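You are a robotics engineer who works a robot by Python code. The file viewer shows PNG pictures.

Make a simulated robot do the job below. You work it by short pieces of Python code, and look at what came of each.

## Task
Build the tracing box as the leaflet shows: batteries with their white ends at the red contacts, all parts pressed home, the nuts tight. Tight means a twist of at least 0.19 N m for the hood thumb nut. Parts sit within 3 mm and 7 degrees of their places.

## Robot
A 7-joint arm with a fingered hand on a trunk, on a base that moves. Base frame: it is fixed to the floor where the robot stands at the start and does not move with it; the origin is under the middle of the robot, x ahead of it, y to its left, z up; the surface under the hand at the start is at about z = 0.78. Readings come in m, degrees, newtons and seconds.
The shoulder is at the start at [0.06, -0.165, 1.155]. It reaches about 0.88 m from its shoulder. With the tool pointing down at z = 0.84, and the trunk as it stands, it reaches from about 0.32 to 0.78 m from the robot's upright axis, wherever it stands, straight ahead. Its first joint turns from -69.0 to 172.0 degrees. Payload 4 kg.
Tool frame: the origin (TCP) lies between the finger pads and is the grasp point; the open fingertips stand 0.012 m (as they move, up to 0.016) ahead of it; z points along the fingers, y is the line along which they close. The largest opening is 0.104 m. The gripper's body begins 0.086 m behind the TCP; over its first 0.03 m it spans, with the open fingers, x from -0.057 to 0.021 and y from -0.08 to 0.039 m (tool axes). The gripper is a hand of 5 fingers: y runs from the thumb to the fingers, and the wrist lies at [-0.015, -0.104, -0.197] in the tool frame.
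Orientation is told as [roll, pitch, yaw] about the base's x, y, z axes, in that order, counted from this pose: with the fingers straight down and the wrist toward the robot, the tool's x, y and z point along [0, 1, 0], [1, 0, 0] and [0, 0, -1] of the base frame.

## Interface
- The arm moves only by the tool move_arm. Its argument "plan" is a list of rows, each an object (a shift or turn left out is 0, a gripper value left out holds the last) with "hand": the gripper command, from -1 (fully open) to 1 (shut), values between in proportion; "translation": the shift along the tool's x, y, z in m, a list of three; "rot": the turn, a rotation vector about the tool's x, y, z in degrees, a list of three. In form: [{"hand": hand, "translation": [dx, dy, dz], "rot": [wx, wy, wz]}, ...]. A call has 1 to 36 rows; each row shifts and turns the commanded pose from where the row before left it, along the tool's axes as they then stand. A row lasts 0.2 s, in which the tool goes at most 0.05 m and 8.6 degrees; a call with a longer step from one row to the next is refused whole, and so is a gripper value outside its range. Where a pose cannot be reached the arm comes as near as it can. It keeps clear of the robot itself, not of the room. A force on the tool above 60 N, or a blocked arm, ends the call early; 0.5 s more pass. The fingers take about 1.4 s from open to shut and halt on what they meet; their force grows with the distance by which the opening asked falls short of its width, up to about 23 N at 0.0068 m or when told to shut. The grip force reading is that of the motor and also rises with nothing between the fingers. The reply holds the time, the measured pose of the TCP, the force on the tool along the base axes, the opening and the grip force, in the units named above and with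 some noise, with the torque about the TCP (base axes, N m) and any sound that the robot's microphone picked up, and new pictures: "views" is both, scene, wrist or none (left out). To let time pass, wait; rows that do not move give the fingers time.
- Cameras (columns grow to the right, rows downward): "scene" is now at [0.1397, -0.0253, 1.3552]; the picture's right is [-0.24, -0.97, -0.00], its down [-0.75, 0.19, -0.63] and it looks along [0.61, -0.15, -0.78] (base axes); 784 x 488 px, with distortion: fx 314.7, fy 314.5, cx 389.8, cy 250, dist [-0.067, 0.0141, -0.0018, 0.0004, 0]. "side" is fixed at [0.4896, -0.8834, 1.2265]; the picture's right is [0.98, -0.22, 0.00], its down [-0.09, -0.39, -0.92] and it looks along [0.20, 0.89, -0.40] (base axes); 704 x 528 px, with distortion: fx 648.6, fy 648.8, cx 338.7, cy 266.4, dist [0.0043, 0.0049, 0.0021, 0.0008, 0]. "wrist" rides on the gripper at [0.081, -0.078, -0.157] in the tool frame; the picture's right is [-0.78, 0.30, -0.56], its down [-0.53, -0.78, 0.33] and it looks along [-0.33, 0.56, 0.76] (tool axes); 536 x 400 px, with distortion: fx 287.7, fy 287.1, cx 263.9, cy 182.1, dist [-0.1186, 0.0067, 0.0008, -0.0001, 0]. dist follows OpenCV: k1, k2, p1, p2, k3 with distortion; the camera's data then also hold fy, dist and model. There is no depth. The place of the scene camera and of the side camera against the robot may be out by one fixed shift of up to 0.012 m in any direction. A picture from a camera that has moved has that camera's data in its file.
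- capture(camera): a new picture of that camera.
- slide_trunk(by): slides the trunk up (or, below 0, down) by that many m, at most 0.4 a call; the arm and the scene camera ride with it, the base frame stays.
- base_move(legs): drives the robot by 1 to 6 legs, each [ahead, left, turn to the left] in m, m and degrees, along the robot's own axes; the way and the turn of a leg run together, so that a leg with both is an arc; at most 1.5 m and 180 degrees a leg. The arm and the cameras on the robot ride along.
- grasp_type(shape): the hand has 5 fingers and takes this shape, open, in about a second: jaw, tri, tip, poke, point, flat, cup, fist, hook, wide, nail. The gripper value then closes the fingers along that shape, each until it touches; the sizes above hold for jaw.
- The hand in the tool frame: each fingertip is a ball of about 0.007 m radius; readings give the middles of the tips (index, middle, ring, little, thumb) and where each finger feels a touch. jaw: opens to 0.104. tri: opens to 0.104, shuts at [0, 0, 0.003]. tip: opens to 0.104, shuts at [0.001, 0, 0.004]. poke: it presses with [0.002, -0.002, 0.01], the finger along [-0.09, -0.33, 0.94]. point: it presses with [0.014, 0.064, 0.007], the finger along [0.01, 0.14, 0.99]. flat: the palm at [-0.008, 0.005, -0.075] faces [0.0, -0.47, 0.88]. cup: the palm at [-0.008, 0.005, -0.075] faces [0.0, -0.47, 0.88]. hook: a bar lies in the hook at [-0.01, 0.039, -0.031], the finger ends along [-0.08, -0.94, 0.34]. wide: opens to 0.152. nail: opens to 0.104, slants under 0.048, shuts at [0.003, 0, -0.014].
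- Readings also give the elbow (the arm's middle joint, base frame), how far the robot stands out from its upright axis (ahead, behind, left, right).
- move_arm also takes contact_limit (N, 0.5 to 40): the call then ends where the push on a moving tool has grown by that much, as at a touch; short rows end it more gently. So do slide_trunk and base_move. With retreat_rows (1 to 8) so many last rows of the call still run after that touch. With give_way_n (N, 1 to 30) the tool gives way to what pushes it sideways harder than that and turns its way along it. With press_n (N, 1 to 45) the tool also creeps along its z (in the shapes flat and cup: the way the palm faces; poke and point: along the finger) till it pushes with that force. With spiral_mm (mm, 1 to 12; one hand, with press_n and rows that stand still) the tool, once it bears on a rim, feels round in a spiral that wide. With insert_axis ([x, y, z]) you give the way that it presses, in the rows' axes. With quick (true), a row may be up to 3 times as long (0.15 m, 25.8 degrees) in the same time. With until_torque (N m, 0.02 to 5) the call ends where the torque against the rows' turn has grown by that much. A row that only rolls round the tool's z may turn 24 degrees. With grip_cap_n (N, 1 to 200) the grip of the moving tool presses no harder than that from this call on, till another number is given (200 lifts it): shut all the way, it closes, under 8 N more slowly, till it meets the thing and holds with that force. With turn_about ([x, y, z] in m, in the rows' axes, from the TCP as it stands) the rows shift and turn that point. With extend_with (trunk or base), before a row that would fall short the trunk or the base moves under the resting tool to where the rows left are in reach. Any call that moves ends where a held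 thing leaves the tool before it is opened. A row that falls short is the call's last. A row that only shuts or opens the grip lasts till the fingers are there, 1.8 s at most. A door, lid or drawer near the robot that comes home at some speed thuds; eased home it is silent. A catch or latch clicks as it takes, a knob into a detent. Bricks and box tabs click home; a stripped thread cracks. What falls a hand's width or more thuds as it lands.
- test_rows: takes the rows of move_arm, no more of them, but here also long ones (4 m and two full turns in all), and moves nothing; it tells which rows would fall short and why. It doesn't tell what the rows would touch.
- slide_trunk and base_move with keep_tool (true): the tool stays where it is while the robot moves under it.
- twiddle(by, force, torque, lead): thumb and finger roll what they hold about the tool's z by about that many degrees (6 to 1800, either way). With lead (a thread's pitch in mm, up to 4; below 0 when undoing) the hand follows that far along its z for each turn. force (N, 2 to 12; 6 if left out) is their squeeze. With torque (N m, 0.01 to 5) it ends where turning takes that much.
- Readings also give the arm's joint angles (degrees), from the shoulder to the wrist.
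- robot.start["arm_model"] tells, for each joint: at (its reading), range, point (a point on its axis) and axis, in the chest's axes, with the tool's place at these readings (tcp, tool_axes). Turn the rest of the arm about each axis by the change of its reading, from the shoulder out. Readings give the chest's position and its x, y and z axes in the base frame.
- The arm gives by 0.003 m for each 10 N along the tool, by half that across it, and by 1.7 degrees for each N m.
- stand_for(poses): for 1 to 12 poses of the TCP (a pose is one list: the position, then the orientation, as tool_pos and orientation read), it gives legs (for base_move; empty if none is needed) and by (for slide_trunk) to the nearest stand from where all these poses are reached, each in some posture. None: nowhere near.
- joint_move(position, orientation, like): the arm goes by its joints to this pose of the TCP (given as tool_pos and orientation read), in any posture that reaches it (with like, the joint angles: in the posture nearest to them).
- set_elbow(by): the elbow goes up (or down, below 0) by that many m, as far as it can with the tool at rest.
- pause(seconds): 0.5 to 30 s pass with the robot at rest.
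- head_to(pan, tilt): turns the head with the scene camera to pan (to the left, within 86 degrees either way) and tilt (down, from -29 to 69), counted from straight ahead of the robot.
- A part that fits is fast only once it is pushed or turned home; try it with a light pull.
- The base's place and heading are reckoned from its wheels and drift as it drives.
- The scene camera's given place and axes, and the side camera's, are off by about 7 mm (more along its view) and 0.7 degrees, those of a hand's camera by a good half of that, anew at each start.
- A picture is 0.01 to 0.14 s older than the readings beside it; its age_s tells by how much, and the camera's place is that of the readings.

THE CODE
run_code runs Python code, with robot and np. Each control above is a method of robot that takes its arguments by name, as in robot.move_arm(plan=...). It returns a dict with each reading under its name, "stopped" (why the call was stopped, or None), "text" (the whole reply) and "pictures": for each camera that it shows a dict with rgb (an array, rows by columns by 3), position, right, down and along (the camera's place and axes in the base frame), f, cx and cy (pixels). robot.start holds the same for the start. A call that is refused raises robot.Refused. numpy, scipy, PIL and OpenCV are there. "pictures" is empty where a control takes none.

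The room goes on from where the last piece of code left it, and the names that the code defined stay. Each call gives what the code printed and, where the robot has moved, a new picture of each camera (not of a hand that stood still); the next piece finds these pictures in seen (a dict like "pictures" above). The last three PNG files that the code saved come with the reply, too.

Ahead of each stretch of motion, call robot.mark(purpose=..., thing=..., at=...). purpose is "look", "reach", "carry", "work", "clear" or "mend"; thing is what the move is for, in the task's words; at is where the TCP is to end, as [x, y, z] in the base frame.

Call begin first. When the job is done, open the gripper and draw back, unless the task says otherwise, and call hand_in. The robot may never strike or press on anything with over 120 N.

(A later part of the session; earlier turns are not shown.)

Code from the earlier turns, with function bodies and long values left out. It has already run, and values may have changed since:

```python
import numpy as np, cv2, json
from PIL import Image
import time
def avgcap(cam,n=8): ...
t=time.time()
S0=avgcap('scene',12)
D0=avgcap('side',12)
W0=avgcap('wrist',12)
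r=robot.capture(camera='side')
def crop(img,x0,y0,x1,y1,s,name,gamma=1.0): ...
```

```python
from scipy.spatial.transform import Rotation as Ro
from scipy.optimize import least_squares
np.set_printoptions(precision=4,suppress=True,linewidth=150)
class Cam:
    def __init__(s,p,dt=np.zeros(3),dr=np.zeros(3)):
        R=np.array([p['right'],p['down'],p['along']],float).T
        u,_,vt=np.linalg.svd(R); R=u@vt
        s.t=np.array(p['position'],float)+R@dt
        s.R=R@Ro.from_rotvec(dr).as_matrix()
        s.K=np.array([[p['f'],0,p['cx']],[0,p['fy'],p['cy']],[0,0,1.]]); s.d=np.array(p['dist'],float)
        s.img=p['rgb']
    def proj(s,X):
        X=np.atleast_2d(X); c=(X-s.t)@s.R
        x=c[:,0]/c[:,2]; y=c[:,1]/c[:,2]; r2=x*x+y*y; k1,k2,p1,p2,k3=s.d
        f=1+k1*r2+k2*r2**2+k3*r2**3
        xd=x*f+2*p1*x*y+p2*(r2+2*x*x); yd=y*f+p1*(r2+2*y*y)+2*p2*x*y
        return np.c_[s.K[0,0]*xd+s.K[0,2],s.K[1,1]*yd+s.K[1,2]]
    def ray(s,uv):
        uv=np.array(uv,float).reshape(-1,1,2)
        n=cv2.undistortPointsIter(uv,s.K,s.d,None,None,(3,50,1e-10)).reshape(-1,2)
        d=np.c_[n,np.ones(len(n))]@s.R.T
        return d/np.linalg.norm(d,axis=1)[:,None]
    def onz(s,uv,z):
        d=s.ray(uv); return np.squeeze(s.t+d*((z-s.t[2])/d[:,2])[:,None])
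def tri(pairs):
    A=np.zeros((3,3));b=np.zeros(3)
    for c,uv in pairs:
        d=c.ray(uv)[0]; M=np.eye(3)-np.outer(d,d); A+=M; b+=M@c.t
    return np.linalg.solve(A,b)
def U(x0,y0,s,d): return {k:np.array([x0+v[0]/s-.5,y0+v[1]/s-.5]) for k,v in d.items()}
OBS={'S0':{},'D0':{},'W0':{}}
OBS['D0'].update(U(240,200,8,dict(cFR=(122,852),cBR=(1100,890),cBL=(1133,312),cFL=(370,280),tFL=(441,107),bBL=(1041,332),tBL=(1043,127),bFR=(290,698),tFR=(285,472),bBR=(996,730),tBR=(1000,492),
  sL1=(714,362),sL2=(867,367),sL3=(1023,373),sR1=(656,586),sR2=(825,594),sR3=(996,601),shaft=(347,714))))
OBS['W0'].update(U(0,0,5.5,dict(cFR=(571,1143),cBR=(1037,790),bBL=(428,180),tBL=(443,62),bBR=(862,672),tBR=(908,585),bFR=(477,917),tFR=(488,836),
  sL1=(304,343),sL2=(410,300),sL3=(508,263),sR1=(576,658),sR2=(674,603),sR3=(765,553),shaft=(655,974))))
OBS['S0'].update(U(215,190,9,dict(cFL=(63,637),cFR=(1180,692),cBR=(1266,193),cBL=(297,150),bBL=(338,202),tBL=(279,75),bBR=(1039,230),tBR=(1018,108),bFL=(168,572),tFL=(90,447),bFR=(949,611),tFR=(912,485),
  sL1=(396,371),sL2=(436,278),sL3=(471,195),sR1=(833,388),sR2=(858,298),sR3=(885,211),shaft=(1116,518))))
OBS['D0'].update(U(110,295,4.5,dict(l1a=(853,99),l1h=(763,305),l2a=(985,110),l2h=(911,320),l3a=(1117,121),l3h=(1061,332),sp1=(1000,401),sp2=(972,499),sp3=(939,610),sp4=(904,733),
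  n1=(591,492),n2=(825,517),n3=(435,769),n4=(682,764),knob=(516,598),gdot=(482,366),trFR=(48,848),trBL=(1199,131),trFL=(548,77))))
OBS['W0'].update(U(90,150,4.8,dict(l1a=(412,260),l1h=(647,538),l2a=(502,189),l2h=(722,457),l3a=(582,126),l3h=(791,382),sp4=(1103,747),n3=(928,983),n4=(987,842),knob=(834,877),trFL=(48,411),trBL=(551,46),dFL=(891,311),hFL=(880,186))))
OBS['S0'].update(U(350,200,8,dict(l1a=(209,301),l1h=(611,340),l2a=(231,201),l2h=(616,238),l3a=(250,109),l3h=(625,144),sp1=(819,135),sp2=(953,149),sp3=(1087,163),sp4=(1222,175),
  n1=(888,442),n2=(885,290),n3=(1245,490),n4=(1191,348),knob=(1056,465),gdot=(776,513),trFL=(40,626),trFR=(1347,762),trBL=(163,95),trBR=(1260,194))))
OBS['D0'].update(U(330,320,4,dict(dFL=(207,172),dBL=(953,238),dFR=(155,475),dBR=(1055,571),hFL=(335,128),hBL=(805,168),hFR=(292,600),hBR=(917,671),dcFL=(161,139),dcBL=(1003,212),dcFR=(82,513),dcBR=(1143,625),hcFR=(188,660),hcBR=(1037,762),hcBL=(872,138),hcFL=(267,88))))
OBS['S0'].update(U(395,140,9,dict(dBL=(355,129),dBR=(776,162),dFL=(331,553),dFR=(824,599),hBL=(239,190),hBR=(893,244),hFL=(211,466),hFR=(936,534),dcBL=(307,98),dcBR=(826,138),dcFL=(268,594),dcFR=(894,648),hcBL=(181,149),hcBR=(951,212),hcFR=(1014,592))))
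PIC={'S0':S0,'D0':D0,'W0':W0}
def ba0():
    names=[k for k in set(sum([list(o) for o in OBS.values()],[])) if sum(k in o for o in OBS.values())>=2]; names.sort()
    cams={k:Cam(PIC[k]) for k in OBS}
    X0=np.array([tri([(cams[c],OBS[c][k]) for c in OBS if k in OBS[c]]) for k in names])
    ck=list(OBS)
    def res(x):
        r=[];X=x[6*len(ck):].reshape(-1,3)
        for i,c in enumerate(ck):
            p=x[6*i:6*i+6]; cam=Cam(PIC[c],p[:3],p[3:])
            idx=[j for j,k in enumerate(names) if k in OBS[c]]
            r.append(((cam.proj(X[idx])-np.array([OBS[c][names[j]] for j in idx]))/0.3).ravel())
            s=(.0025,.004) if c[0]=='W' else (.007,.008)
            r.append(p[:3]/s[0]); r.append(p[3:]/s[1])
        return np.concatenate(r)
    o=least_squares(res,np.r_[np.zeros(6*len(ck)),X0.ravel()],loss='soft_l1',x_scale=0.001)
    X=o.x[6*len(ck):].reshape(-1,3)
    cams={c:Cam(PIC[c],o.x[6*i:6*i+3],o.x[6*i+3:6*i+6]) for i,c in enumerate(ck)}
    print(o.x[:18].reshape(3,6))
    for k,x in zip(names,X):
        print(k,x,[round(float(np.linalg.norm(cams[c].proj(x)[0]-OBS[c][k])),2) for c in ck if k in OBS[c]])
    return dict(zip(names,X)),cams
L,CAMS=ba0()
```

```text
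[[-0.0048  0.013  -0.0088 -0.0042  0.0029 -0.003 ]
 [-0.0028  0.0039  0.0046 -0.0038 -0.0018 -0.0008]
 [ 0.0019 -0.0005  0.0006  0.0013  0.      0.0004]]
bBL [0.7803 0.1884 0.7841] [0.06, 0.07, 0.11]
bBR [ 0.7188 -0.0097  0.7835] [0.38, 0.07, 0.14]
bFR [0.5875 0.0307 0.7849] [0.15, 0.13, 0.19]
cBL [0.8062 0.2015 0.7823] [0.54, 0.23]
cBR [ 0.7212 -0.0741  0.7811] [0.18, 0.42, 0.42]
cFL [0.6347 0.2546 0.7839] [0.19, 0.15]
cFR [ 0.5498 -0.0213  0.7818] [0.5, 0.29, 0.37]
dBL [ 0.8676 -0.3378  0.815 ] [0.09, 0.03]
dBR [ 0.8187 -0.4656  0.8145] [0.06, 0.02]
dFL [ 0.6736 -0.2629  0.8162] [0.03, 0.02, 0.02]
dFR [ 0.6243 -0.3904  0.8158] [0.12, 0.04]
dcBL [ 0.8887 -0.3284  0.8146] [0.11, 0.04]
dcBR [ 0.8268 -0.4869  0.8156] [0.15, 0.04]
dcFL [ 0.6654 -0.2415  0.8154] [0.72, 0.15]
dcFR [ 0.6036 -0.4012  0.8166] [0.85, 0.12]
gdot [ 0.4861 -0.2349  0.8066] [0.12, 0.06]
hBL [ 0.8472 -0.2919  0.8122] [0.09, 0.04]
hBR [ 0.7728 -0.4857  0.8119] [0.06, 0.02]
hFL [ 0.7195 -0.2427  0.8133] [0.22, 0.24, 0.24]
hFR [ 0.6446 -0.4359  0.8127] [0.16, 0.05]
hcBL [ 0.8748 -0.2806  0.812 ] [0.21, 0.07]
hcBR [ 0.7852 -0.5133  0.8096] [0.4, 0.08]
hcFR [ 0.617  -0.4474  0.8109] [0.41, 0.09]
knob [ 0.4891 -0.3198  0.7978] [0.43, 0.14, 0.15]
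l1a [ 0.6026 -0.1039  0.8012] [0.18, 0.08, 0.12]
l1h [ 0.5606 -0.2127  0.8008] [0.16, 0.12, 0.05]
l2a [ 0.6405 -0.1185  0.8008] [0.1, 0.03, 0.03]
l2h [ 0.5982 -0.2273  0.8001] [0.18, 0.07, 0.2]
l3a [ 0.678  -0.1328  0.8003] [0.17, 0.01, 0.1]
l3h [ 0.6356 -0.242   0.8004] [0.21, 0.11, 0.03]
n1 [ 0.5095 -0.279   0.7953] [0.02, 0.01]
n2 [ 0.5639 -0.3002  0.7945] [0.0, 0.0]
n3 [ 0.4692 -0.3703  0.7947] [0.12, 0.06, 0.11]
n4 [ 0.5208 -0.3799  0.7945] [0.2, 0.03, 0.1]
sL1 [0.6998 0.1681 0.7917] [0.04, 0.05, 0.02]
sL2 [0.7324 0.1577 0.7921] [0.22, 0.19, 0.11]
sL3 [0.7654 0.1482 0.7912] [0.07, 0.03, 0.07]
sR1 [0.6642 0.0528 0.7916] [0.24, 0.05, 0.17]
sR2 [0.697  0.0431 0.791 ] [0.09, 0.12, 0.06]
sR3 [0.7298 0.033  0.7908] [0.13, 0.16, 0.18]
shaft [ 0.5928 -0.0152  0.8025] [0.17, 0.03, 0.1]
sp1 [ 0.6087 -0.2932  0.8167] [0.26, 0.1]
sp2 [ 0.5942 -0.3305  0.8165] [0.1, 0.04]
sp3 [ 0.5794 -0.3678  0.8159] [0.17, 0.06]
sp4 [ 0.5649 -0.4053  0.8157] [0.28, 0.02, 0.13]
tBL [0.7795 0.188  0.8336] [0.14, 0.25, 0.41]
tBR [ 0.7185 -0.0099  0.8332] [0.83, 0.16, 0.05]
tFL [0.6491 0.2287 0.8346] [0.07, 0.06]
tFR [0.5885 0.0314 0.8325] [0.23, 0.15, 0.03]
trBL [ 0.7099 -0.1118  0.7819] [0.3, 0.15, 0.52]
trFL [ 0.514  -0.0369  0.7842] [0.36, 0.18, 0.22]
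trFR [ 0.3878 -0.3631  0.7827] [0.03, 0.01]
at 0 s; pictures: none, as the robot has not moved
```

```python
cS,cD,cW=CAMS['S0'],CAMS['D0'],CAMS['W0']
print('table FL',cS.onz((195,278),.779),'FR',cS.onz((525,315),.779),'FR side',cD.onz((74,500),.779),'BL side',cD.onz((537,243),.779),'FL side',cD.onz((268,228),.779))
for n,a,b in [('leaf BR',(393,207),(391,345)),('leaf TL',(233,73),(505,97))]:
    print(n,tri([(cS,a),(cD,b)]))
print('leaf TR',tri([(cW,(130+1352/5.5,380/5.5)),(cD,(535,158))]))
print('leaf BL',cS.onz((242,194),.78))
for k in ['green plant']: print(tri([(cS,(553,212)),(cD,(254,475))]))
AM=robot.start['arm_model']
q0=np.array(AM['at']); PT=np.array(AM['point']); AX=np.array(AM['axis']); AX/=np.linalg.norm(AX,axis=1)[:,None]
RNG=np.array(AM['range']); T0=np.array(AM['tcp']); RT0=np.array(AM['tool_axes']).T
def fk(q):
    R=np.eye(3); t=np.zeros(3); pts=[];axs=[]
    for i in range(7):
        p=R@PT[i]+t; a=R@AX[i]; pts.append(p); axs.append(a)
        Q=Ro.from_rotvec(a*np.radians(q[i]-q0[i])).as_matrix()
        R=Q@R; t=Q@(t-p)+p
    return R@T0+t,R@RT0,np.array(pts),np.array(axs)
RD=np.array([[0,1,0],[1,0,0],[0,0,-1.]]).T
def ori2R(o): return Ro.from_euler('xyz',o,degrees=True).as_matrix()@RD
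def R2ori(R): return Ro.from_matrix(R@RD.T).as_euler('xyz',degrees=True)
def ik(p,R,qi,chest=np.array([0.003,-0.0035,1.1553]),hd=0.,w=0.002):
    C=Ro.from_euler('z',hd,degrees=True).as_matrix()
    pc=C.T@(np.array(p)-chest); Rc=C.T@R
    mid=RNG.mean(1); half=(RNG[:,1]-RNG[:,0])/2
    def f(q):
        a,b,_,_=fk(q)
        return np.r_[(a-pc)*10,Ro.from_matrix(b@Rc.T).as_rotvec()*2,w*10*((q-mid)/half)**3]
    o=least_squares(f,np.clip(qi,RNG[:,0]+.1,RNG[:,1]-.1),bounds=(RNG[:,0],RNG[:,1]))
    return o.x,np.linalg.norm(o.fun[:3])/10,np.degrees(np.linalg.norm(o.fun[3:6])/2)
print(fk(q0)[0], R2ori(fk(q0)[1]))
poses=[[.78,.188,.83,0,0,-17],[.649,.229,.83,0,0,-17],[.588,.031,.83,0,0,-17],[.469,-.37,.79,0,0,-21],[.50,-.08,.79,0,0,-21],[.82,-.39,.81,0,0,-21],[.73,-.45,.81,0,0,-21],[.78,.188,.9,0,0,-17],[.469,-.37,.88,0,0,-21]]
print(robot.stand_for(poses=poses))
```

```text
table FL [0.6009 0.3123 0.779 ] FR [ 0.3423 -0.3565  0.779 ] FR side [ 0.347  -0.3726  0.779 ] BL side [1.0821 0.1259 0.779 ] FL side [0.6078 0.3106 0.779 ]
leaf BR [ 0.7124 -0.1734  0.7817]
leaf TL [1.0069 0.1613 1.0405]
leaf TR [ 0.8547 -0.2314  1.0399]
leaf BL [0.8662 0.2199 0.78  ]
[ 0.5108 -0.4851  0.8772]
[ 0.5011 -0.1223 -0.0981] [-0.2406 -0.2235 -0.0053]
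{'stopped': None, 'text': 'legs: [[0.225, 0.0, 0.0], [0.0, 0.0, 15.0]]\nby: 0.1', 'legs': [[0.225, 0.0, 0.0], [0.0, 0.0, 15.0]], 'by': 0.1, 'pictures': {}}
at 0 s; pictures: scene, wrist, side
```

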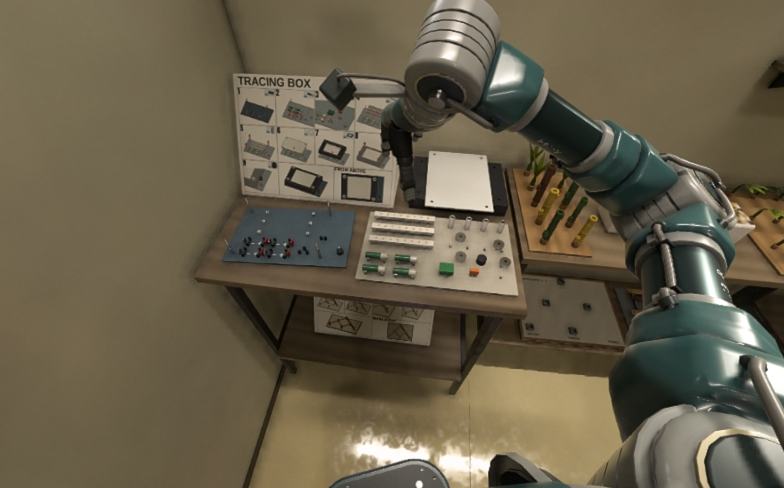

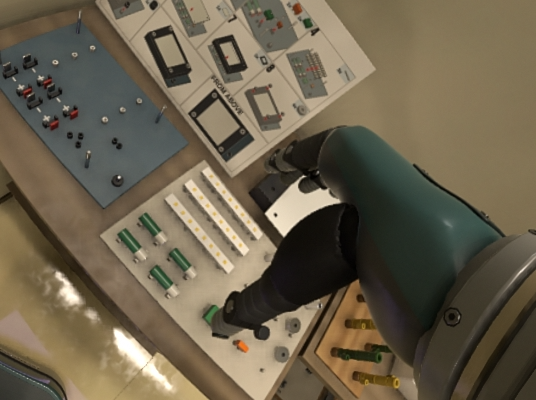

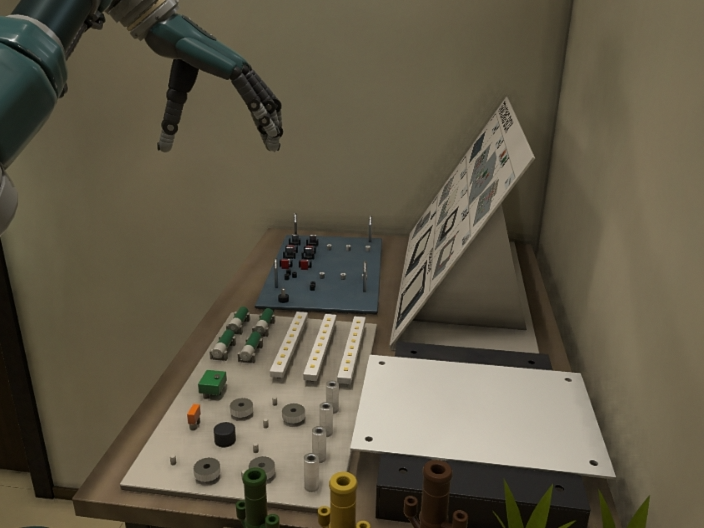

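```python
print('wall',cS.onz((245,488),0),cS.onz((280,368),0))
a=np.radians(-21); nT=np.array([np.cos(a),np.sin(a),0]); tT=np.array([-np.sin(a),np.cos(a),0]); UP=np.array([0,0,1.])
print([ (p@nT,p@tT) for p in (cS.onz((245,488),0),cS.onz((280,368),0))])
def Rz(d): return Ro.from_euler('z',d,degrees=True).as_matrix()
def Rpalm(yaw,pitch=0,roll=0):
    # tool z along heading yaw, pitched down; y down (thumb on top)
    z=np.array([1,0,0.]);y=np.array([0,0,-1.]);x=np.cross(y,z)
    return Rz(yaw)@Ro.from_euler('y',pitch,degrees=True).as_matrix()@Ro.from_euler('x',roll,degrees=True).as_matrix()@np.array([x,y,z]).T
tests={'BL':([.78,.188,.83],ori2R([0,0,-17])),'FL':([.649,.229,.83],ori2R([0,0,-17])),'BR':([.719,-.01,.83],ori2R([0,0,-17])),'FR':([.588,.031,.83],ori2R([0,0,-17])),
'n3':([.469,-.37,.79],ori2R([0,0,-21])),'n3up':([.469,-.37,.88],ori2R([0,0,-21])),'bat':([.50,-.08,.79],ori2R([0,0,-21])),'led':([.66,-.19,.80],ori2R([0,0,-21])),
'dpick':([.64,-.32,.815],Rpalm(-21-35,20)),'dpick0':([.64,-.32,.815],Rpalm(-21,20)),'dplace':([.65,0.0,.83],Rpalm(-17+55,0)),'dplace0':([.65,0.0,.83],Rpalm(-17+90,0)),
'hpick':([.71,-.46,.81],ori2R([0,0,69])),'hplace':([.65,.01,.84],ori2R([0,0,73]))}
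rng=np.random.default_rng(0)
def best(p,R,chest,hd,n=3):
    out=[]
    for i in range(n):
        qi=np.array([40,40,-30,100,-100,60,-100.]) if i==0 else np.array([30,20,0,80,0,0,0.]) if i==1 else np.array([30,20,0,80,90,0,0.])
        q,e,er=ik(p,R,qi,chest,hd)
        m=np.min(np.minimum(q-RNG[:,0],RNG[:,1]-q))
        out.append((e+er*.002>0.002,-m,q))
    out.sort(key=lambda a:(a[0],a[1])); return out[0]
for st in [(0.15,0,0,0),(0.15,0.1,0,0),(0.19,0.1,-10,0),(0.19,0.1,-10,0.08),(0.21,0.15,-21,0.0)]:
    print(st,'n',np.array([st[0],st[1],0])@nT,'t',np.array([st[0],st[1],0])@tT)
    for k,(p,R) in tests.items():
        b=best(p,R,np.array([st[0],st[1],1.155+st[3]]),st[2]); print('   ',k,b[0],round(-b[1]),b[2].round())
```

```text
wall [0.2544 0.4766 0.    ] [0.6632 0.3323 0.    ]
[(np.float64(0.06674534692953925), np.float64(0.536105978660278)), (np.float64(0.5001034764955571), np.float64(0.5478955589398862))]
(0.15, 0, 0, 0) n 0.14003706397458027 t 0.05375519243179504
    BL False 12 [ 74. -11. -88.  53.  37. -81.  87.]
    FL False 11 [ 76. -12. -98.  76.  43. -94. 108.]
    BR False 31 [  89.   23. -111.   99. -133.   76.  -74.]
    FR False 25 [  96.   14. -120.  119. -130.   85.  -49.]
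    n3 False 10 [ 24. 102. -73. 134.   9. -44. 103.]
    n3up False 2 [  58.  113.  -86.  142. -143.   48. -104.]
    bat False 6 [  86.   32. -128.  138. -149.   95.  -40.]
    led False 28 [ 54.  55. -76. 116.  28. -80.  86.]
    dpick False 26 [ 67.  57. -94. 112.  40. -89. -61.]
    dpick0 False 22 [ 43.  72. -72. 122.  30. -68. -97.]
    dplace False 8 [   2.   23.  -27.  121. -156.   58.   -2.]
    dplace0 False 39 [ 41.  51. -66. 105. -90.  36. -41.]
    hpick False 29 [ 58.  52. -47.  34. 103. -86. -96.]
    hplace False 42 [ 59.  38. -69. 102.  77. -59. -17.]
(0.15, 0.1, 0, 0) n 0.10420026902005024 t 0.14711323508151522
    BL False 30 [ 74.   7. -90.  73.  38. -82.  89.]
    FL False 24 [  91.    1. -114.   95. -125.   83.  -59.]
    BR False 34 [ 69.  41. -85. 105.  35. -81.  86.]
    FR False 16 [  89.   37. -115.  128. -142.   87.  -61.]
    n3 False 24 [-26.  26.  45. 120.  40. -75.  -1.]
    n3up False 18 [  48.  119.  -80.  126. -130.   29. -119.]
    bat False 2 [ 25.  63. -64. 142.  10. -91.  93.]
    led False 31 [ 42.  67. -62. 113.  32. -68.  74.]
    dpick False 35 [ 55.  69. -79. 108.  38. -80. -75.]
    dpick0 False 30 [  34.   82.  -63.  114.   38.  -52. -108.]
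    dplace False 23 [  -5.   35.  -14.  121. -137.   52.  -11.]
    dplace0 False 42 [ 17.  51. -31. 102.  96. -55. 121.]
    hpick True 5 [  68.   47.  -27.    7.   76.  -89. -115.]
    hplace False 41 [ 54.  50. -62. 103.  86. -60. -31.]
(0.19, 0.1, -10, 0) n 0.14154348607993833 t 0.16144795306332724
    BL False 20 [ 74.  -3. -92.  75.  37. -84.  90.]
    FL False 17 [  79.   -6. -103.   96.   44.  -95.  114.]
    BR False 33 [ 71.  32. -90. 107.  35. -82.  87.]
    FR False 14 [  92.   24. -120.  130. -140.   86.  -56.]
    n3 False 22 [-25.  31.  35. 122.  41. -73.   2.]
    n3up False 16 [  40.  113.  -70.  128. -130.   31. -121.]
    bat False 1 [-16.  19. -20. 143. -11. -92.  36.]
    led False 29 [ 48.  59. -68. 115.  30. -71.  72.]
    dpick False 33 [ 60.  61. -85. 111.  36. -82. -76.]
    dpick0 False 28 [  45.   75.  -72.  116.   36.  -56. -111.]
    dplace False 21 [  -0.   33.  -25.  123. -139.   53.  -12.]
    dplace0 False 40 [ 25.  47. -43. 104.  93. -55. 122.]
    hpick True 5 [  71.   38.  -35.    7.   79.  -91. -115.]
    hplace False 39 [ 57.  42. -69. 105.  84. -61. -29.]
(0.19, 0.1, -10, 0.08) n 0.14154348607993833 t 0.16144795306332724
    BL False 18 [ 60.  -5. -86.  67.  22. -80.  85.]
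    FL False 18 [ 55.  -5. -93.  89.  19. -97. 100.]
    BR False 35 [ 51.  29. -78. 100.  20. -80.  79.]
    FR False 22 [  2.   9. -39. 122. -19. -92.  44.]
    n3 False 32 [-23.  23.  31. 112.  36. -64.  -7.]
    n3up False 21 [-26.  33.  36. 123.  42. -74.   3.]
    bat False 12 [-12.  36. -35. 132. -11. -80.  59.]
    led False 37 [ 31.  52. -58. 107.  19. -65.  68.]
    dpick False 38 [ 46.  55. -78. 101.  26. -77. -76.]
    dpick0 False 37 [  38.   68.  -74.  107.   26.  -49. -107.]
    dplace False 30 [-11.   7.  -7. 112.  42. -59. 134.]
    dplace0 False 51 [ 17.  39. -38.  93.  90. -57. 111.]
    hpick True 5 [ 67.  38. -85.   7. -49.  79.  60.]
    hplace False 45 [ 47.  38. -66.  99.  78. -58. -36.]
(0.21, 0.15, -21, 0.0) n 0.1422966971326173 t 0.21529433337909332
    BL False 16 [ 72.  -7. -92.  78.  35. -83.  86.]
    FL False 14 [  76.   -9. -102.  101.   39.  -95.  109.]
    BR False 36 [ 69.  27. -88. 106.  34. -79.  79.]
    FR False 14 [  89.   24. -116.  130. -145.   83.  -66.]
    n3 False 31 [-19.  50.  18. 113.  49. -62.   7.]
    n3up False 25 [  -2.  111.  -30.  119. -121.   22. -128.]
    bat False 3 [ 28.  56. -67. 141.  10. -85.  77.]
    led False 34 [ 51.  52. -69. 110.  33. -67.  61.]
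    dpick False 37 [ 62.  53. -85. 104.  36. -78. -85.]
    dpick0 False 26 [  48.   66.  -70.  109. -138.   55.   54.]
    dplace False 24 [  12.   40.  -39.  120. -129.   47.  -14.]
    dplace0 False 46 [ 34.  43. -52.  98.  99. -61. 115.]
    hpick True 5 [  74.   29.  -45.    7.   85.  -86. -117.]
    hplace False 43 [ 60.  36. -71. 101.  88. -64. -38.]
at 0 s; pictures: none, as the robot has not moved
```

```python
crop(S0['rgb'],190,0,290,110,6,'a.png',.8)
crop(D0['rgb'],480,0,640,300,3,'b.png',.8)
def vline(c1,uv1,c2,uv2):
    d1=c1.ray(uv1)[0][:2]; d2=c2.ray(uv2)[0][:2]
    s=np.linalg.solve(np.c_[d1,-d2],c2.t[:2]-c1.t[:2]); return c1.t[:2]+s[0]*d1
p=vline(cS,(232,35),cD,(556,120)); print(p,p@nT[:2],p@tT[:2])
tests['BL']=([.78,.188,.83],ori2R([0,0,15])); tests['FL']=([.649,.229,.83],ori2R([0,0,15]))
tests['batL']=([.66,.19,.795],ori2R([0,0,-17]))
for st in [(0.13,0.0,0,0.03),(0.13,0.04,0,0.05),(0.12,0.04,0,0.0),(0.14,0.03,0,0.08)]:
    print(st)
    for k,(p,R) in tests.items():
        q,e,er=ik(p,R,np.array([60,40,-70,110,-120,70,-90.]) if k[0]!='d' else np.array([20,40,-30,110,-120,50,0.]),np.array([st[0],st[1],1.155+st[3]]),st[2])
        print('   ',k,round(e,4),round(np.min(np.minimum(q-RNG[:,0],RNG[:,1]-q))),q.round())
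```

```text
[1.1026 0.1518] 0.9749756865093154 0.5368589125583246
(0.13, 0.0, 0, 0.03)
    BL 0.0 18 [  79.   -5. -104.   55. -125.   51. -117.]
    FL 0.0 18 [  81.   -5. -107.   81. -136.   66.  -93.]
    BR 0.0 29 [  85.   22. -110.   92. -135.   72.  -76.]
    FR 0.0 28 [  90.   15. -119.  113. -135.   84.  -52.]
    n3 0.0008 0 [ 105.  101. -147.  128. -164.   48.  -96.]
    n3up 0.0 7 [  53.  106.  -86.  137. -149.   48.  -98.]
    bat 0.0 10 [  80.   34. -125.  132. -154.   92.  -46.]
    led 0.0 14 [  70.   53.  -99.  109. -150.   70.  -84.]
    dpick 0.0 24 [  70.   53. -100.  105. -140.   83.  121.]
    dpick0 0.0 12 [  45.   68.  -76.  115. -152.   64.   83.]
    dplace 0.0 9 [   2.   21.  -26.  114. -155.   53.   -6.]
    dplace0 0.0 46 [ 40.  47. -67.  98. -86.  35. -49.]
    hpick 0.0022 0 [  71.   38. -147.    2. -164.  -86. -115.]
    hplace 0.0075 0 [ 109.   20. -146.  101.  -90.    2. -172.]
    batL 0.0 14 [  78.   -9. -111.   73. -133.   80.  -68.]
(0.13, 0.04, 0, 0.05)
    BL 0.0 24 [  78.    1. -105.   60. -128.   49. -116.]
    FL 0.0 25 [  79.    2. -109.   86. -139.   64.  -91.]
    BR 0.0 25 [  81.   28. -109.   94. -139.   70.  -79.]
    FR 0.0 22 [  85.   23. -119.  116. -142.   83.  -55.]
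    n3 0.0003 0 [ 104.  103. -147.  121. -164.   40.  -99.]
    n3up 0.0 14 [  58.  107.  -93.  130. -149.   40. -102.]
    bat 0.0 0 [  69.   46. -118.  131. -164.   90.  -57.]
    led 0.0 12 [  63.   57.  -94.  107. -152.   65.  -89.]
    dpick 0.0 21 [  64.   57.  -97.  102. -143.   78.  116.]
    dpick0 0.0 12 [  35.   70.  -66.  110. -152.   58.   78.]
    dplace 0.0 17 [  -1.   23.  -21.  112. -147.   50.  -14.]
    dplace0 0.0 50 [ 36.  50. -63.  94. -78.  37. -61.]
    hpick 0.0152 0 [  69.   40. -147.    3. -164.  -82. -118.]
    hplace 0.0087 0 [ 107.   26. -147.  101.  -96.    1. -172.]
    batL 0.0 19 [  78.   -4. -113.   78. -135.   78.  -65.]
(0.12, 0.04, 0, 0.0)
    BL 0.0 25 [  83.    2. -104.   62. -123.   52. -119.]
    FL 0.0 25 [  85.    2. -107.   88. -133.   66.  -94.]
    BR 0.0 30 [  87.   28. -108.   96. -134.   72.  -82.]
    FR 0.0 26 [  93.   24. -117.  118. -135.   84.  -58.]
    n3 0.0 6 [  53.  101.  -94.  125. -158.   39.  -94.]
    n3up 0.0 12 [  50.  111.  -77.  132. -136.   42. -109.]
    bat 0.0 8 [  76.   47. -116.  136. -156.   92.  -59.]
    led 0.0 19 [  70.   59.  -94.  109. -145.   68.  -92.]
    dpick 0.0 26 [  72.   59.  -98.  105. -138.   82.  113.]
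    dpick0 0.0 19 [  45.   73.  -71.  114. -145.   62.   76.]
    dplace 0.0 17 [   6.   30.  -25.  117. -147.   54.   -3.]
    dplace0 0.0 46 [ 42.  52. -63.  98. -79.  40. -54.]
    hpick 0.0131 0 [  73.   41. -147.    2. -164.  -87. -116.]
    hplace 0.0117 0 [ 114.   26. -147.  105.  -93.    4. -172.]
    batL 0.0 20 [  84.   -3. -112.   81. -129.   80.  -67.]
(0.14, 0.03, 0, 0.08)
    BL 0.0 22 [  75.   -1. -106.   58. -131.   48. -114.]
    FL 0.0 21 [  75.   -1. -110.   83. -143.   64.  -90.]
    BR 0.0 22 [  78.   25. -111.   92. -142.   69.  -76.]
    FR 0.0 19 [  82.   20. -121.  113. -145.   83.  -53.]
    n3 0.0078 0 [  99.   97. -147.  118. -164.   37.  -93.]
    n3up 0.0 5 [  60.  105. -101.  130. -159.   41.  -95.]
    bat 0.0 0 [  73.   38. -129.  128. -164.   88.  -46.]
    led 0.0 8 [  60.   55.  -95.  105. -156.   64.  -85.]
    dpick 0.0 18 [  61.   55.  -97.  100. -146.   77.  119.]
    dpick0 0.0 7 [  30.   67.  -65.  109. -157.   57.   81.]
    dplace 0.0 16 [  -5.   18.  -19.  109. -148.   47.  -20.]
    dplace0 0.0 52 [ 33.  47. -64.  92. -79.  35. -63.]
    hpick 0.0133 0 [  68.   40. -147.    7. -164.  -79. -119.]
    hplace 0.002 0 [ 101.   24. -147.   95. -164.   -8. -105.]
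    batL 0.0 17 [  73.   -6. -114.   75. -138.   78.  -65.]
at 0 s; pictures: a.png, b.png
```

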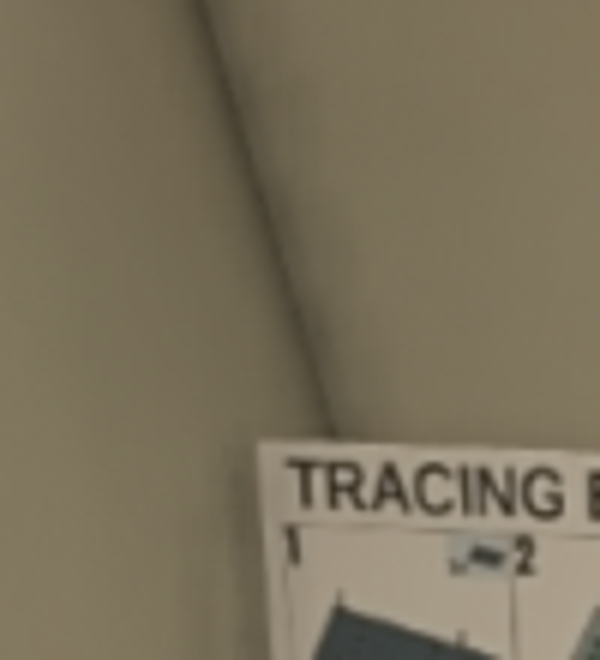

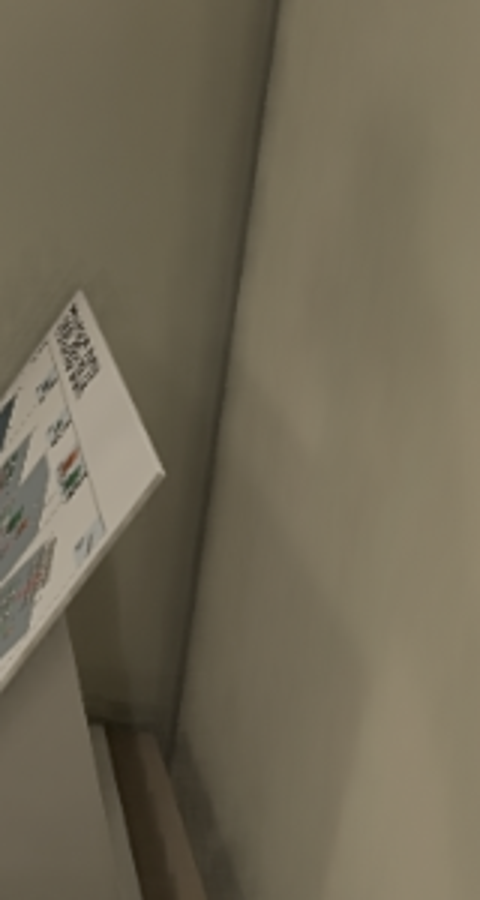

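```python
LOG=[]
def show(r,keys=('stopped','time_s','tool_pos','orientation','wrist_force','torque','opening','gripper_force')):
    global ST
    ST=r; LOG.append({k:v for k,v in r.items() if k!='pictures'})
    print(' | '.join(f"{k}={r.get(k)}" for k in keys if k in r))
    known={'stopped','text','time_s','tool_pos','orientation','wrist_force','torque','opening','gripper_force','shape','fingertips','joint angles','elbow','trunk travel left (down, up)','robot x, y, heading','stands out','chest position','chest axes','head pan, tilt','pictures'}
    for k in r:
        if k not in known: print('   ',k,':',r[k])
    return r
robot.mark(purpose='reach',thing='first battery',at=[0.617,-0.093,1.054])
r=robot.base_move(legs=[[0.11,0.035,0]]); show(r); print(r['text'])
r=robot.grasp_type(shape='tip'); show(r); print(r['text'])
```

```text
stopped=None | time_s=1.8 | tool_pos=[0.6157, -0.0932, 1.0544] | orientation=[0.1, 0.2, 0.0] | wrist_force=[0.1, 0.6, -0.1] | torque=[0.0, -0.02, 0.0] | opening=0.1037 | gripper_force=0.0
time_s: 1.8
tool_pos: [0.6157, -0.0932, 1.0544]
orientation: [0.1, 0.2, 0.0]
wrist_force: [0.1, 0.6, -0.1]
torque: [0.0, -0.02, 0.0]
opening: 0.1037
gripper_force: 0.0
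shape: jaw
fingertips: [[0.0065, 0.0578, 0.0029], [-0.0107, 0.0595, 0.0034], [-0.0278, 0.0587, -0.0003], [-0.0433, 0.0571, -0.0196], [-0.0001, -0.0588, 0.0025]]
joint angles: [74.9, 47.4, -52.6, 122.3, -120.7, 102.2, -119.9]
elbow: [0.4063, -0.3706, 1.1031]
trunk travel left (down, up): [-0.65, 0.26]
robot x, y, heading: [0.1092, 0.034, 0.0]
stands out: [0.583, 0.24, 0.24, 0.484]
chest position: [0.1122, 0.0316, 1.1551]
chest axes: [[1.0, -0.0013, -0.0028], [0.0013, 1.0, 0.0025], [0.0028, -0.0025, 1.0]]
head pan, tilt: [-14.1, 50.7]
stopped=None | time_s=2.7 | tool_pos=[0.6154, -0.0935, 1.0547] | orientation=[0.1, 0.1, 0.0] | wrist_force=[1.1, -0.7, 0.6] | torque=[0.01, 0.0, 0.03] | opening=0.0979 | gripper_force=0.1
time_s: 2.7
tool_pos: [0.6154, -0.0935, 1.0547]
orientation: [0.1, 0.1, 0.0]
wrist_force: [1.1, -0.7, 0.6]
torque: [0.01, 0.0, 0.03]
opening: 0.0979
gripper_force: 0.1
shape: tip
fingertips: [[-0.0002, 0.0578, 0.0021], [-0.0085, -0.0032, -0.043], [-0.0251, -0.0076, -0.0512], [-0.0359, -0.0101, -0.056], [-0.0001, -0.0588, 0.0025]]
joint angles: [74.9, 47.5, -52.6, 122.4, -120.7, 102.2, -119.8]
elbow: [0.4063, -0.3706, 1.1031]
trunk travel left (down, up): [-0.65, 0.26]
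robot x, y, heading: [0.1095, 0.0341, 0.0]
stands out: [0.573, 0.24, 0.24, 0.484]
chest position: [0.1121, 0.0317, 1.1551]
chest axes: [[1.0, -0.0015, -0.0024], [0.0015, 1.0, 0.0026], [0.0024, -0.0027, 1.0]]
head pan, tilt: [-14.1, 50.8]
at 3 s; pictures: scene, wrist, side
```

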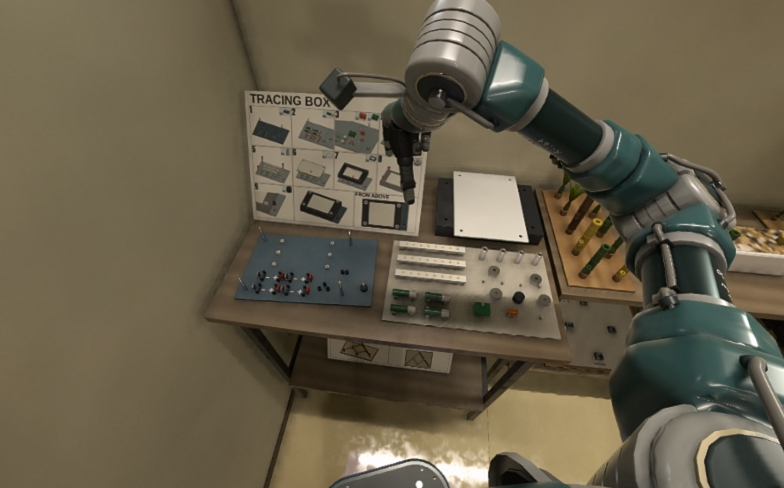

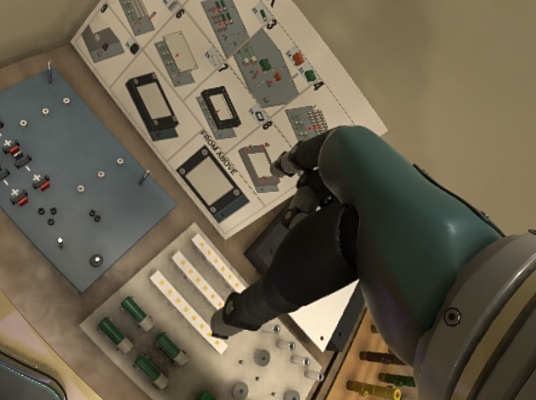

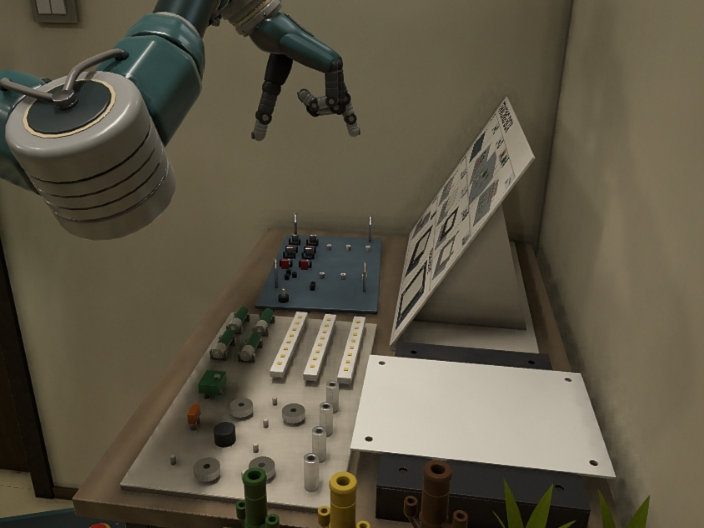

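```python
def snap(name,cams=('wrist','side'),n=6):
    for c in cams:
        q=avgcap(c,n); q['st']={k:v for k,v in ST.items() if k not in('pictures','text')}
        PIC[{'wrist':'W','side':'D','scene':'S'}[c]+name]=q
snap('1',('wrist','side','scene'))
print(robot.capture(camera='wrist').keys())
print({k:v for k,v in PIC['W1'].items() if k not in('rgb','f32','st')})
crop(PIC['D1']['rgb'],220,0,390,160,7,'a.png',.6)
crop(PIC['W1']['rgb'],190,110,400,350,5,'b.png',.55)
crop(PIC['W1']['rgb'],60,0,400,250,4,'c.png',.9)
```

```text
dict_keys(['stopped', 'text', 'taken', 'pictures'])
{'position': array([ 0.5377, -0.0124,  1.2114]), 'right': array([ 0.2966, -0.7784,  0.5532]), 'down': array([-0.7787, -0.5324, -0.3318]), 'along': array([ 0.5529, -0.3324, -0.7641]), 'f': 287.7, 'cx': 263.9, 'cy': 182.1, 'fy': 287.1, 'dist': array([-0.1186,  0.0067,  0.0008, -0.0001,  0.    ]), 'model': 'radial', 'age_s': 0.089, 'tool_pos': None, 'orientation': None}
at 5 s; pictures: a.png, b.png, c.png
```

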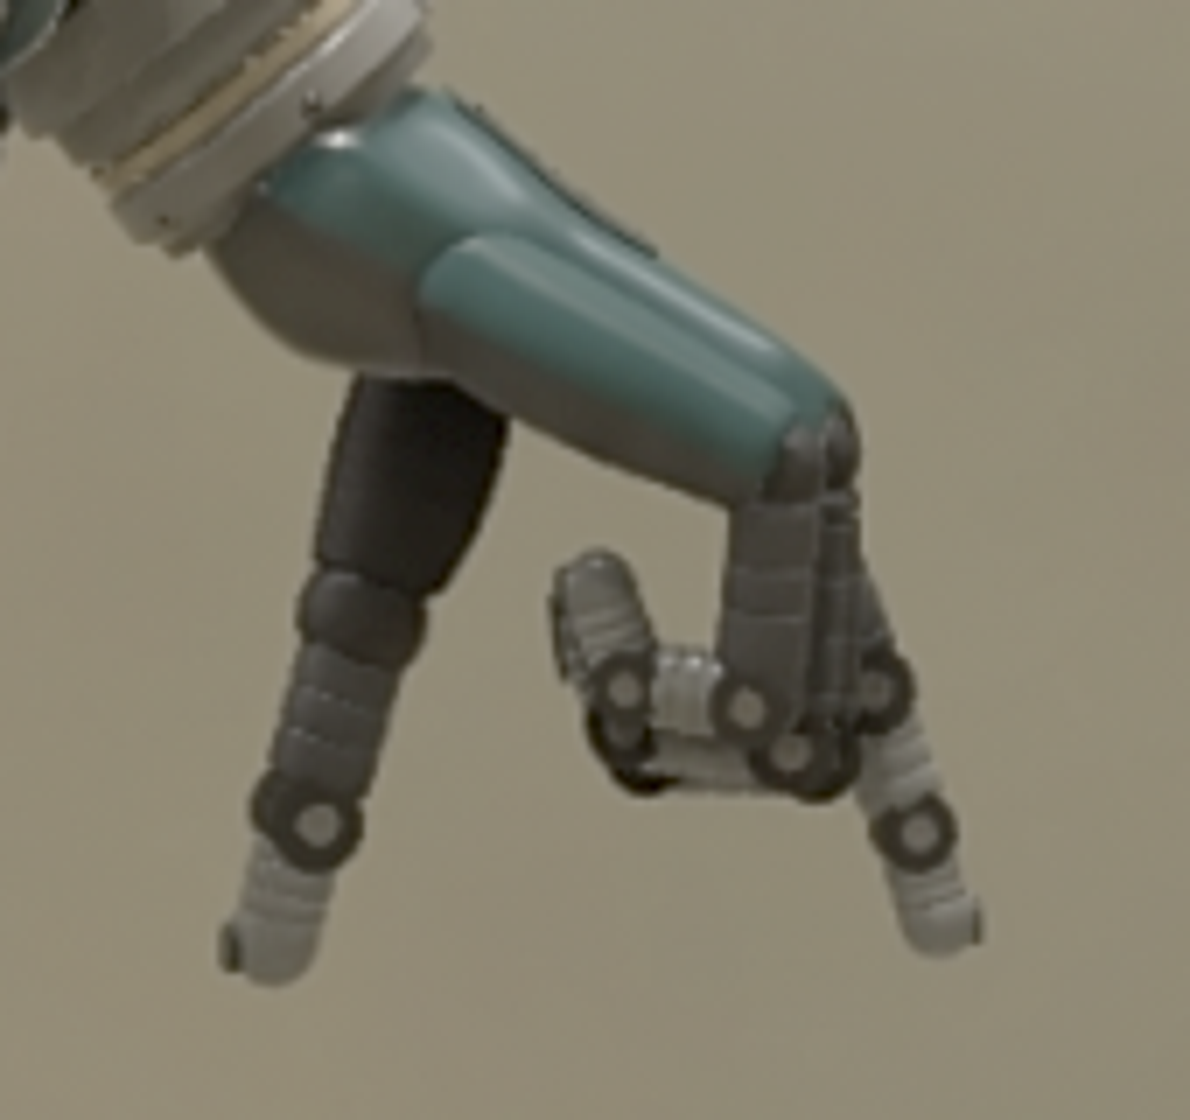

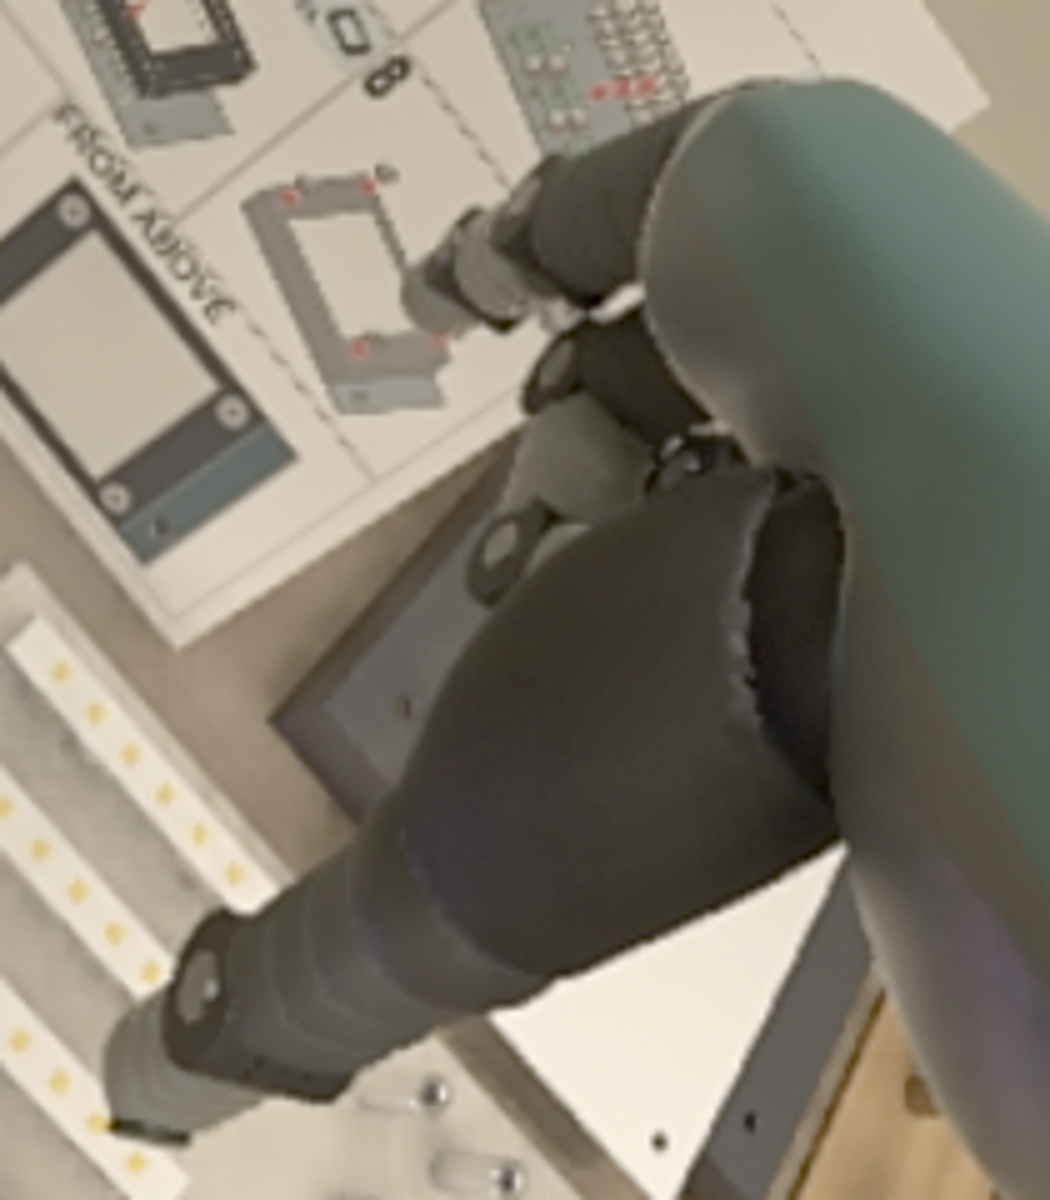

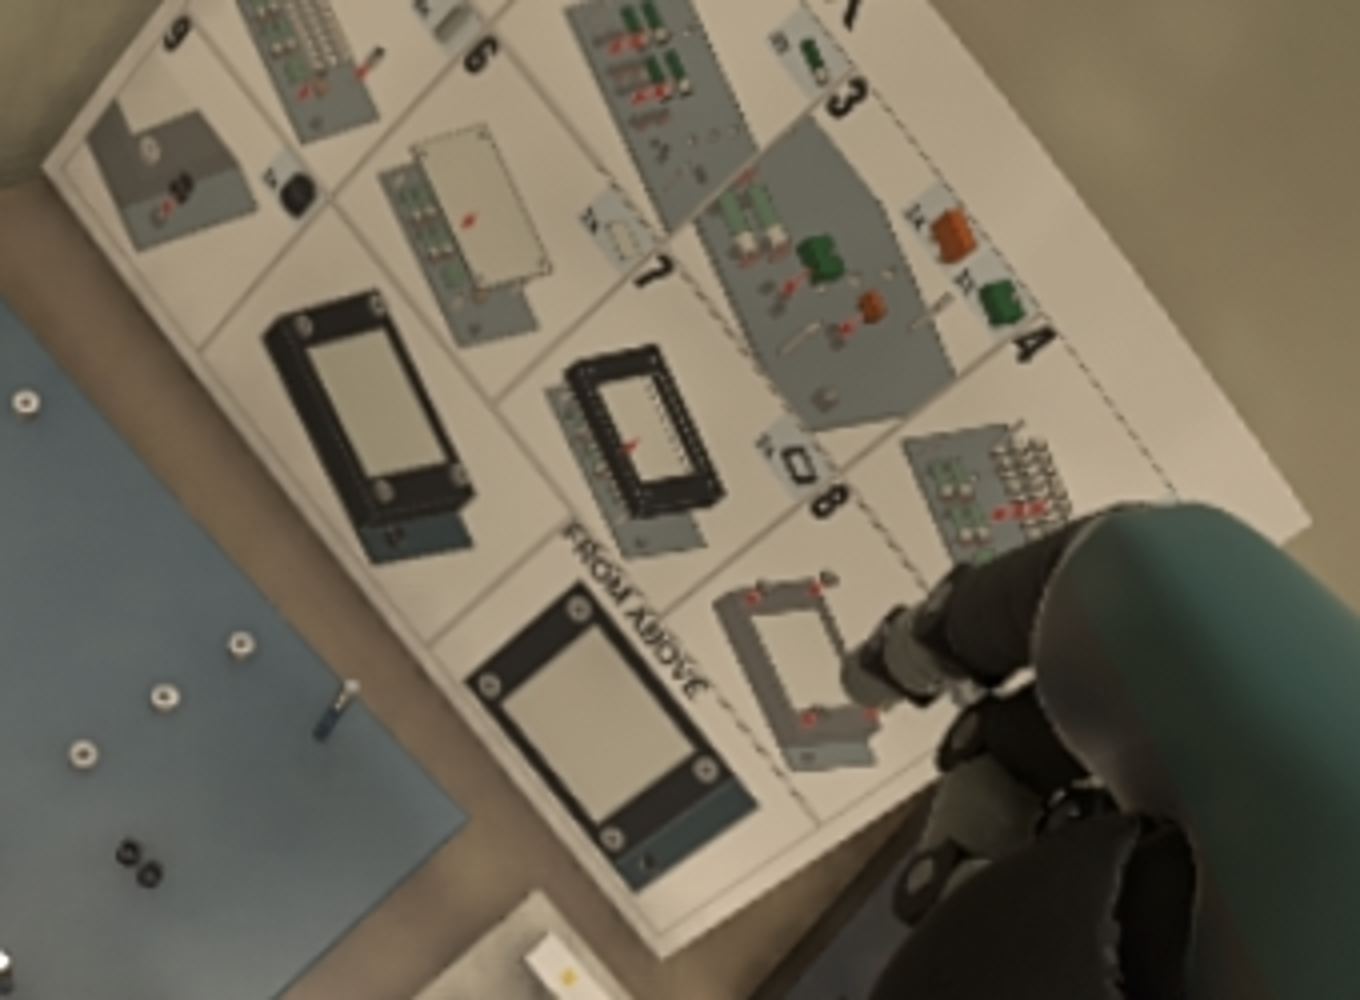

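```python
def avgcap(cam,n=6):
    acc=None; ps=[]
    for i in range(n):
        r=robot.capture(camera=cam); p=r['pictures'][cam]
        acc=p['rgb'].astype(np.float32) if acc is None else acc+p['rgb']
        ps.append(np.r_[p['position'],p['right'],p['down'],p['along']])
    q=dict(p); q['rgb']=np.clip(acc/n+.5,0,255).astype(np.uint8); q['f32']=acc/n
    m=np.mean(ps,0); q['position'],q['right'],q['down'],q['along']=m[:3],m[3:6],m[6:9],m[9:]; q['sd']=np.std(ps,0)
    return q
q=avgcap('wrist',4); print(q['sd'],q['position'])
oS=U(350,200,8,dict(FL=(190,545),BL=(213,444),FR=(436,571),BR=(448,465)))
oW=U(90,150,4.8,dict(FL=(203,453),BL=(303,374),FR=(358,629),BR=(445,543)))
oD=U(110,295,4.5,dict(FL=(579,106),BL=(696,113),FR=(512,216),BR=(636,226)))
for k in oS:
    L['bat'+k]=tri([(cS,oS[k]),(cW,oW[k]),(cD,oD[k])]); print(k,L['bat'+k],L['bat'+k]@nT,L['bat'+k]@tT)
ab=np.radians(-17.1); nB=np.array([np.cos(ab),np.sin(ab),0]); tB=np.array([-np.sin(ab),np.cos(ab),0])
ctr=(L['tFL']+L['tFR']+L['tBL']+L['tBR'])/4
mk=U(0,0,5.5,dict(mFL=(78,434),pFL=(115,480),mBL=(186,386),pBL=(224,430),mFR=(213,604),pFR=(256,651),mBR=(321,549),pBR=(364,594)))
for k in mk:
    L[k]=cW.onz(mk[k],.7838); print(k,L[k],round((L[k]-ctr)@nB,4),round((L[k]-ctr)@tB,4))
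for k in ['sL1','sL2','sL3','sR1','sR2','sR3','tFL','tFR','tBL','tBR','shaft','cFL','cBR']: print(k,round((L[k]-ctr)@nB,4),round((L[k]-ctr)@tB,4))
for i,t in enumerate(ST['fingertips']):
    X=np.array(ST['tool_pos'])+ori2R(ST['orientation'])@t
    if i in(0,4): print(i,(Cam(PIC['W1']).proj(X)[0]+.5-[190,110])*5,(cD.proj(X)[0]+.5-[220,0])*7)
```

```text
[0. 0. 0. 0. 0. 0. 0. 0. 0. 0. 0. 0.] [ 0.5377 -0.0124  1.2114]
FL [ 0.5217 -0.0798  0.7958] 0.5156329444083917 0.1124426468549122
BL [ 0.5555 -0.0933  0.7958] 0.5520422005157472 0.11194813102431343
FR [ 0.4977 -0.1424  0.7957] 0.5156502616369915 0.045363674130644
BR [ 0.5316 -0.1552  0.7955] 0.551878329361637 0.04557909039305355
mFL [0.6414 0.1943 0.7838] -0.0656 0.0685
pFL [0.6363 0.1775 0.7838] -0.0654 0.0509
mBL [0.6719 0.1847 0.7838] -0.0336 0.0683
pBL [0.6671 0.1678 0.7838] -0.0332 0.0508
mFR [0.6223 0.1345 0.7838] -0.0662 0.0057
pFR [0.6178 0.1177 0.7838] -0.0656 -0.0116
mBR [0.6532 0.1251 0.7838] -0.0339 0.0058
pBR [0.6489 0.1083 0.7838] -0.033 -0.0115
sL1 -0.002 0.0607
sL2 0.0322 0.0603
sL3 0.0665 0.0609
sR1 -0.0021 -0.06
sR2 0.0321 -0.0597
sR3 0.0664 -0.0597
tFL -0.0683 0.1036
tFR -0.0682 -0.1028
tBL 0.0683 0.1031
tBR 0.0682 -0.104
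shaft -0.0504 -0.1461
cFL -0.0896 0.1241
cBR 0.0896 -0.1646
0 [472.1394 302.0035] [905.2233 903.8812]
4 [ 203.6657 1074.346 ] [248.7838 935.3345]
at 7 s; pictures: none, as the robot has not moved
```

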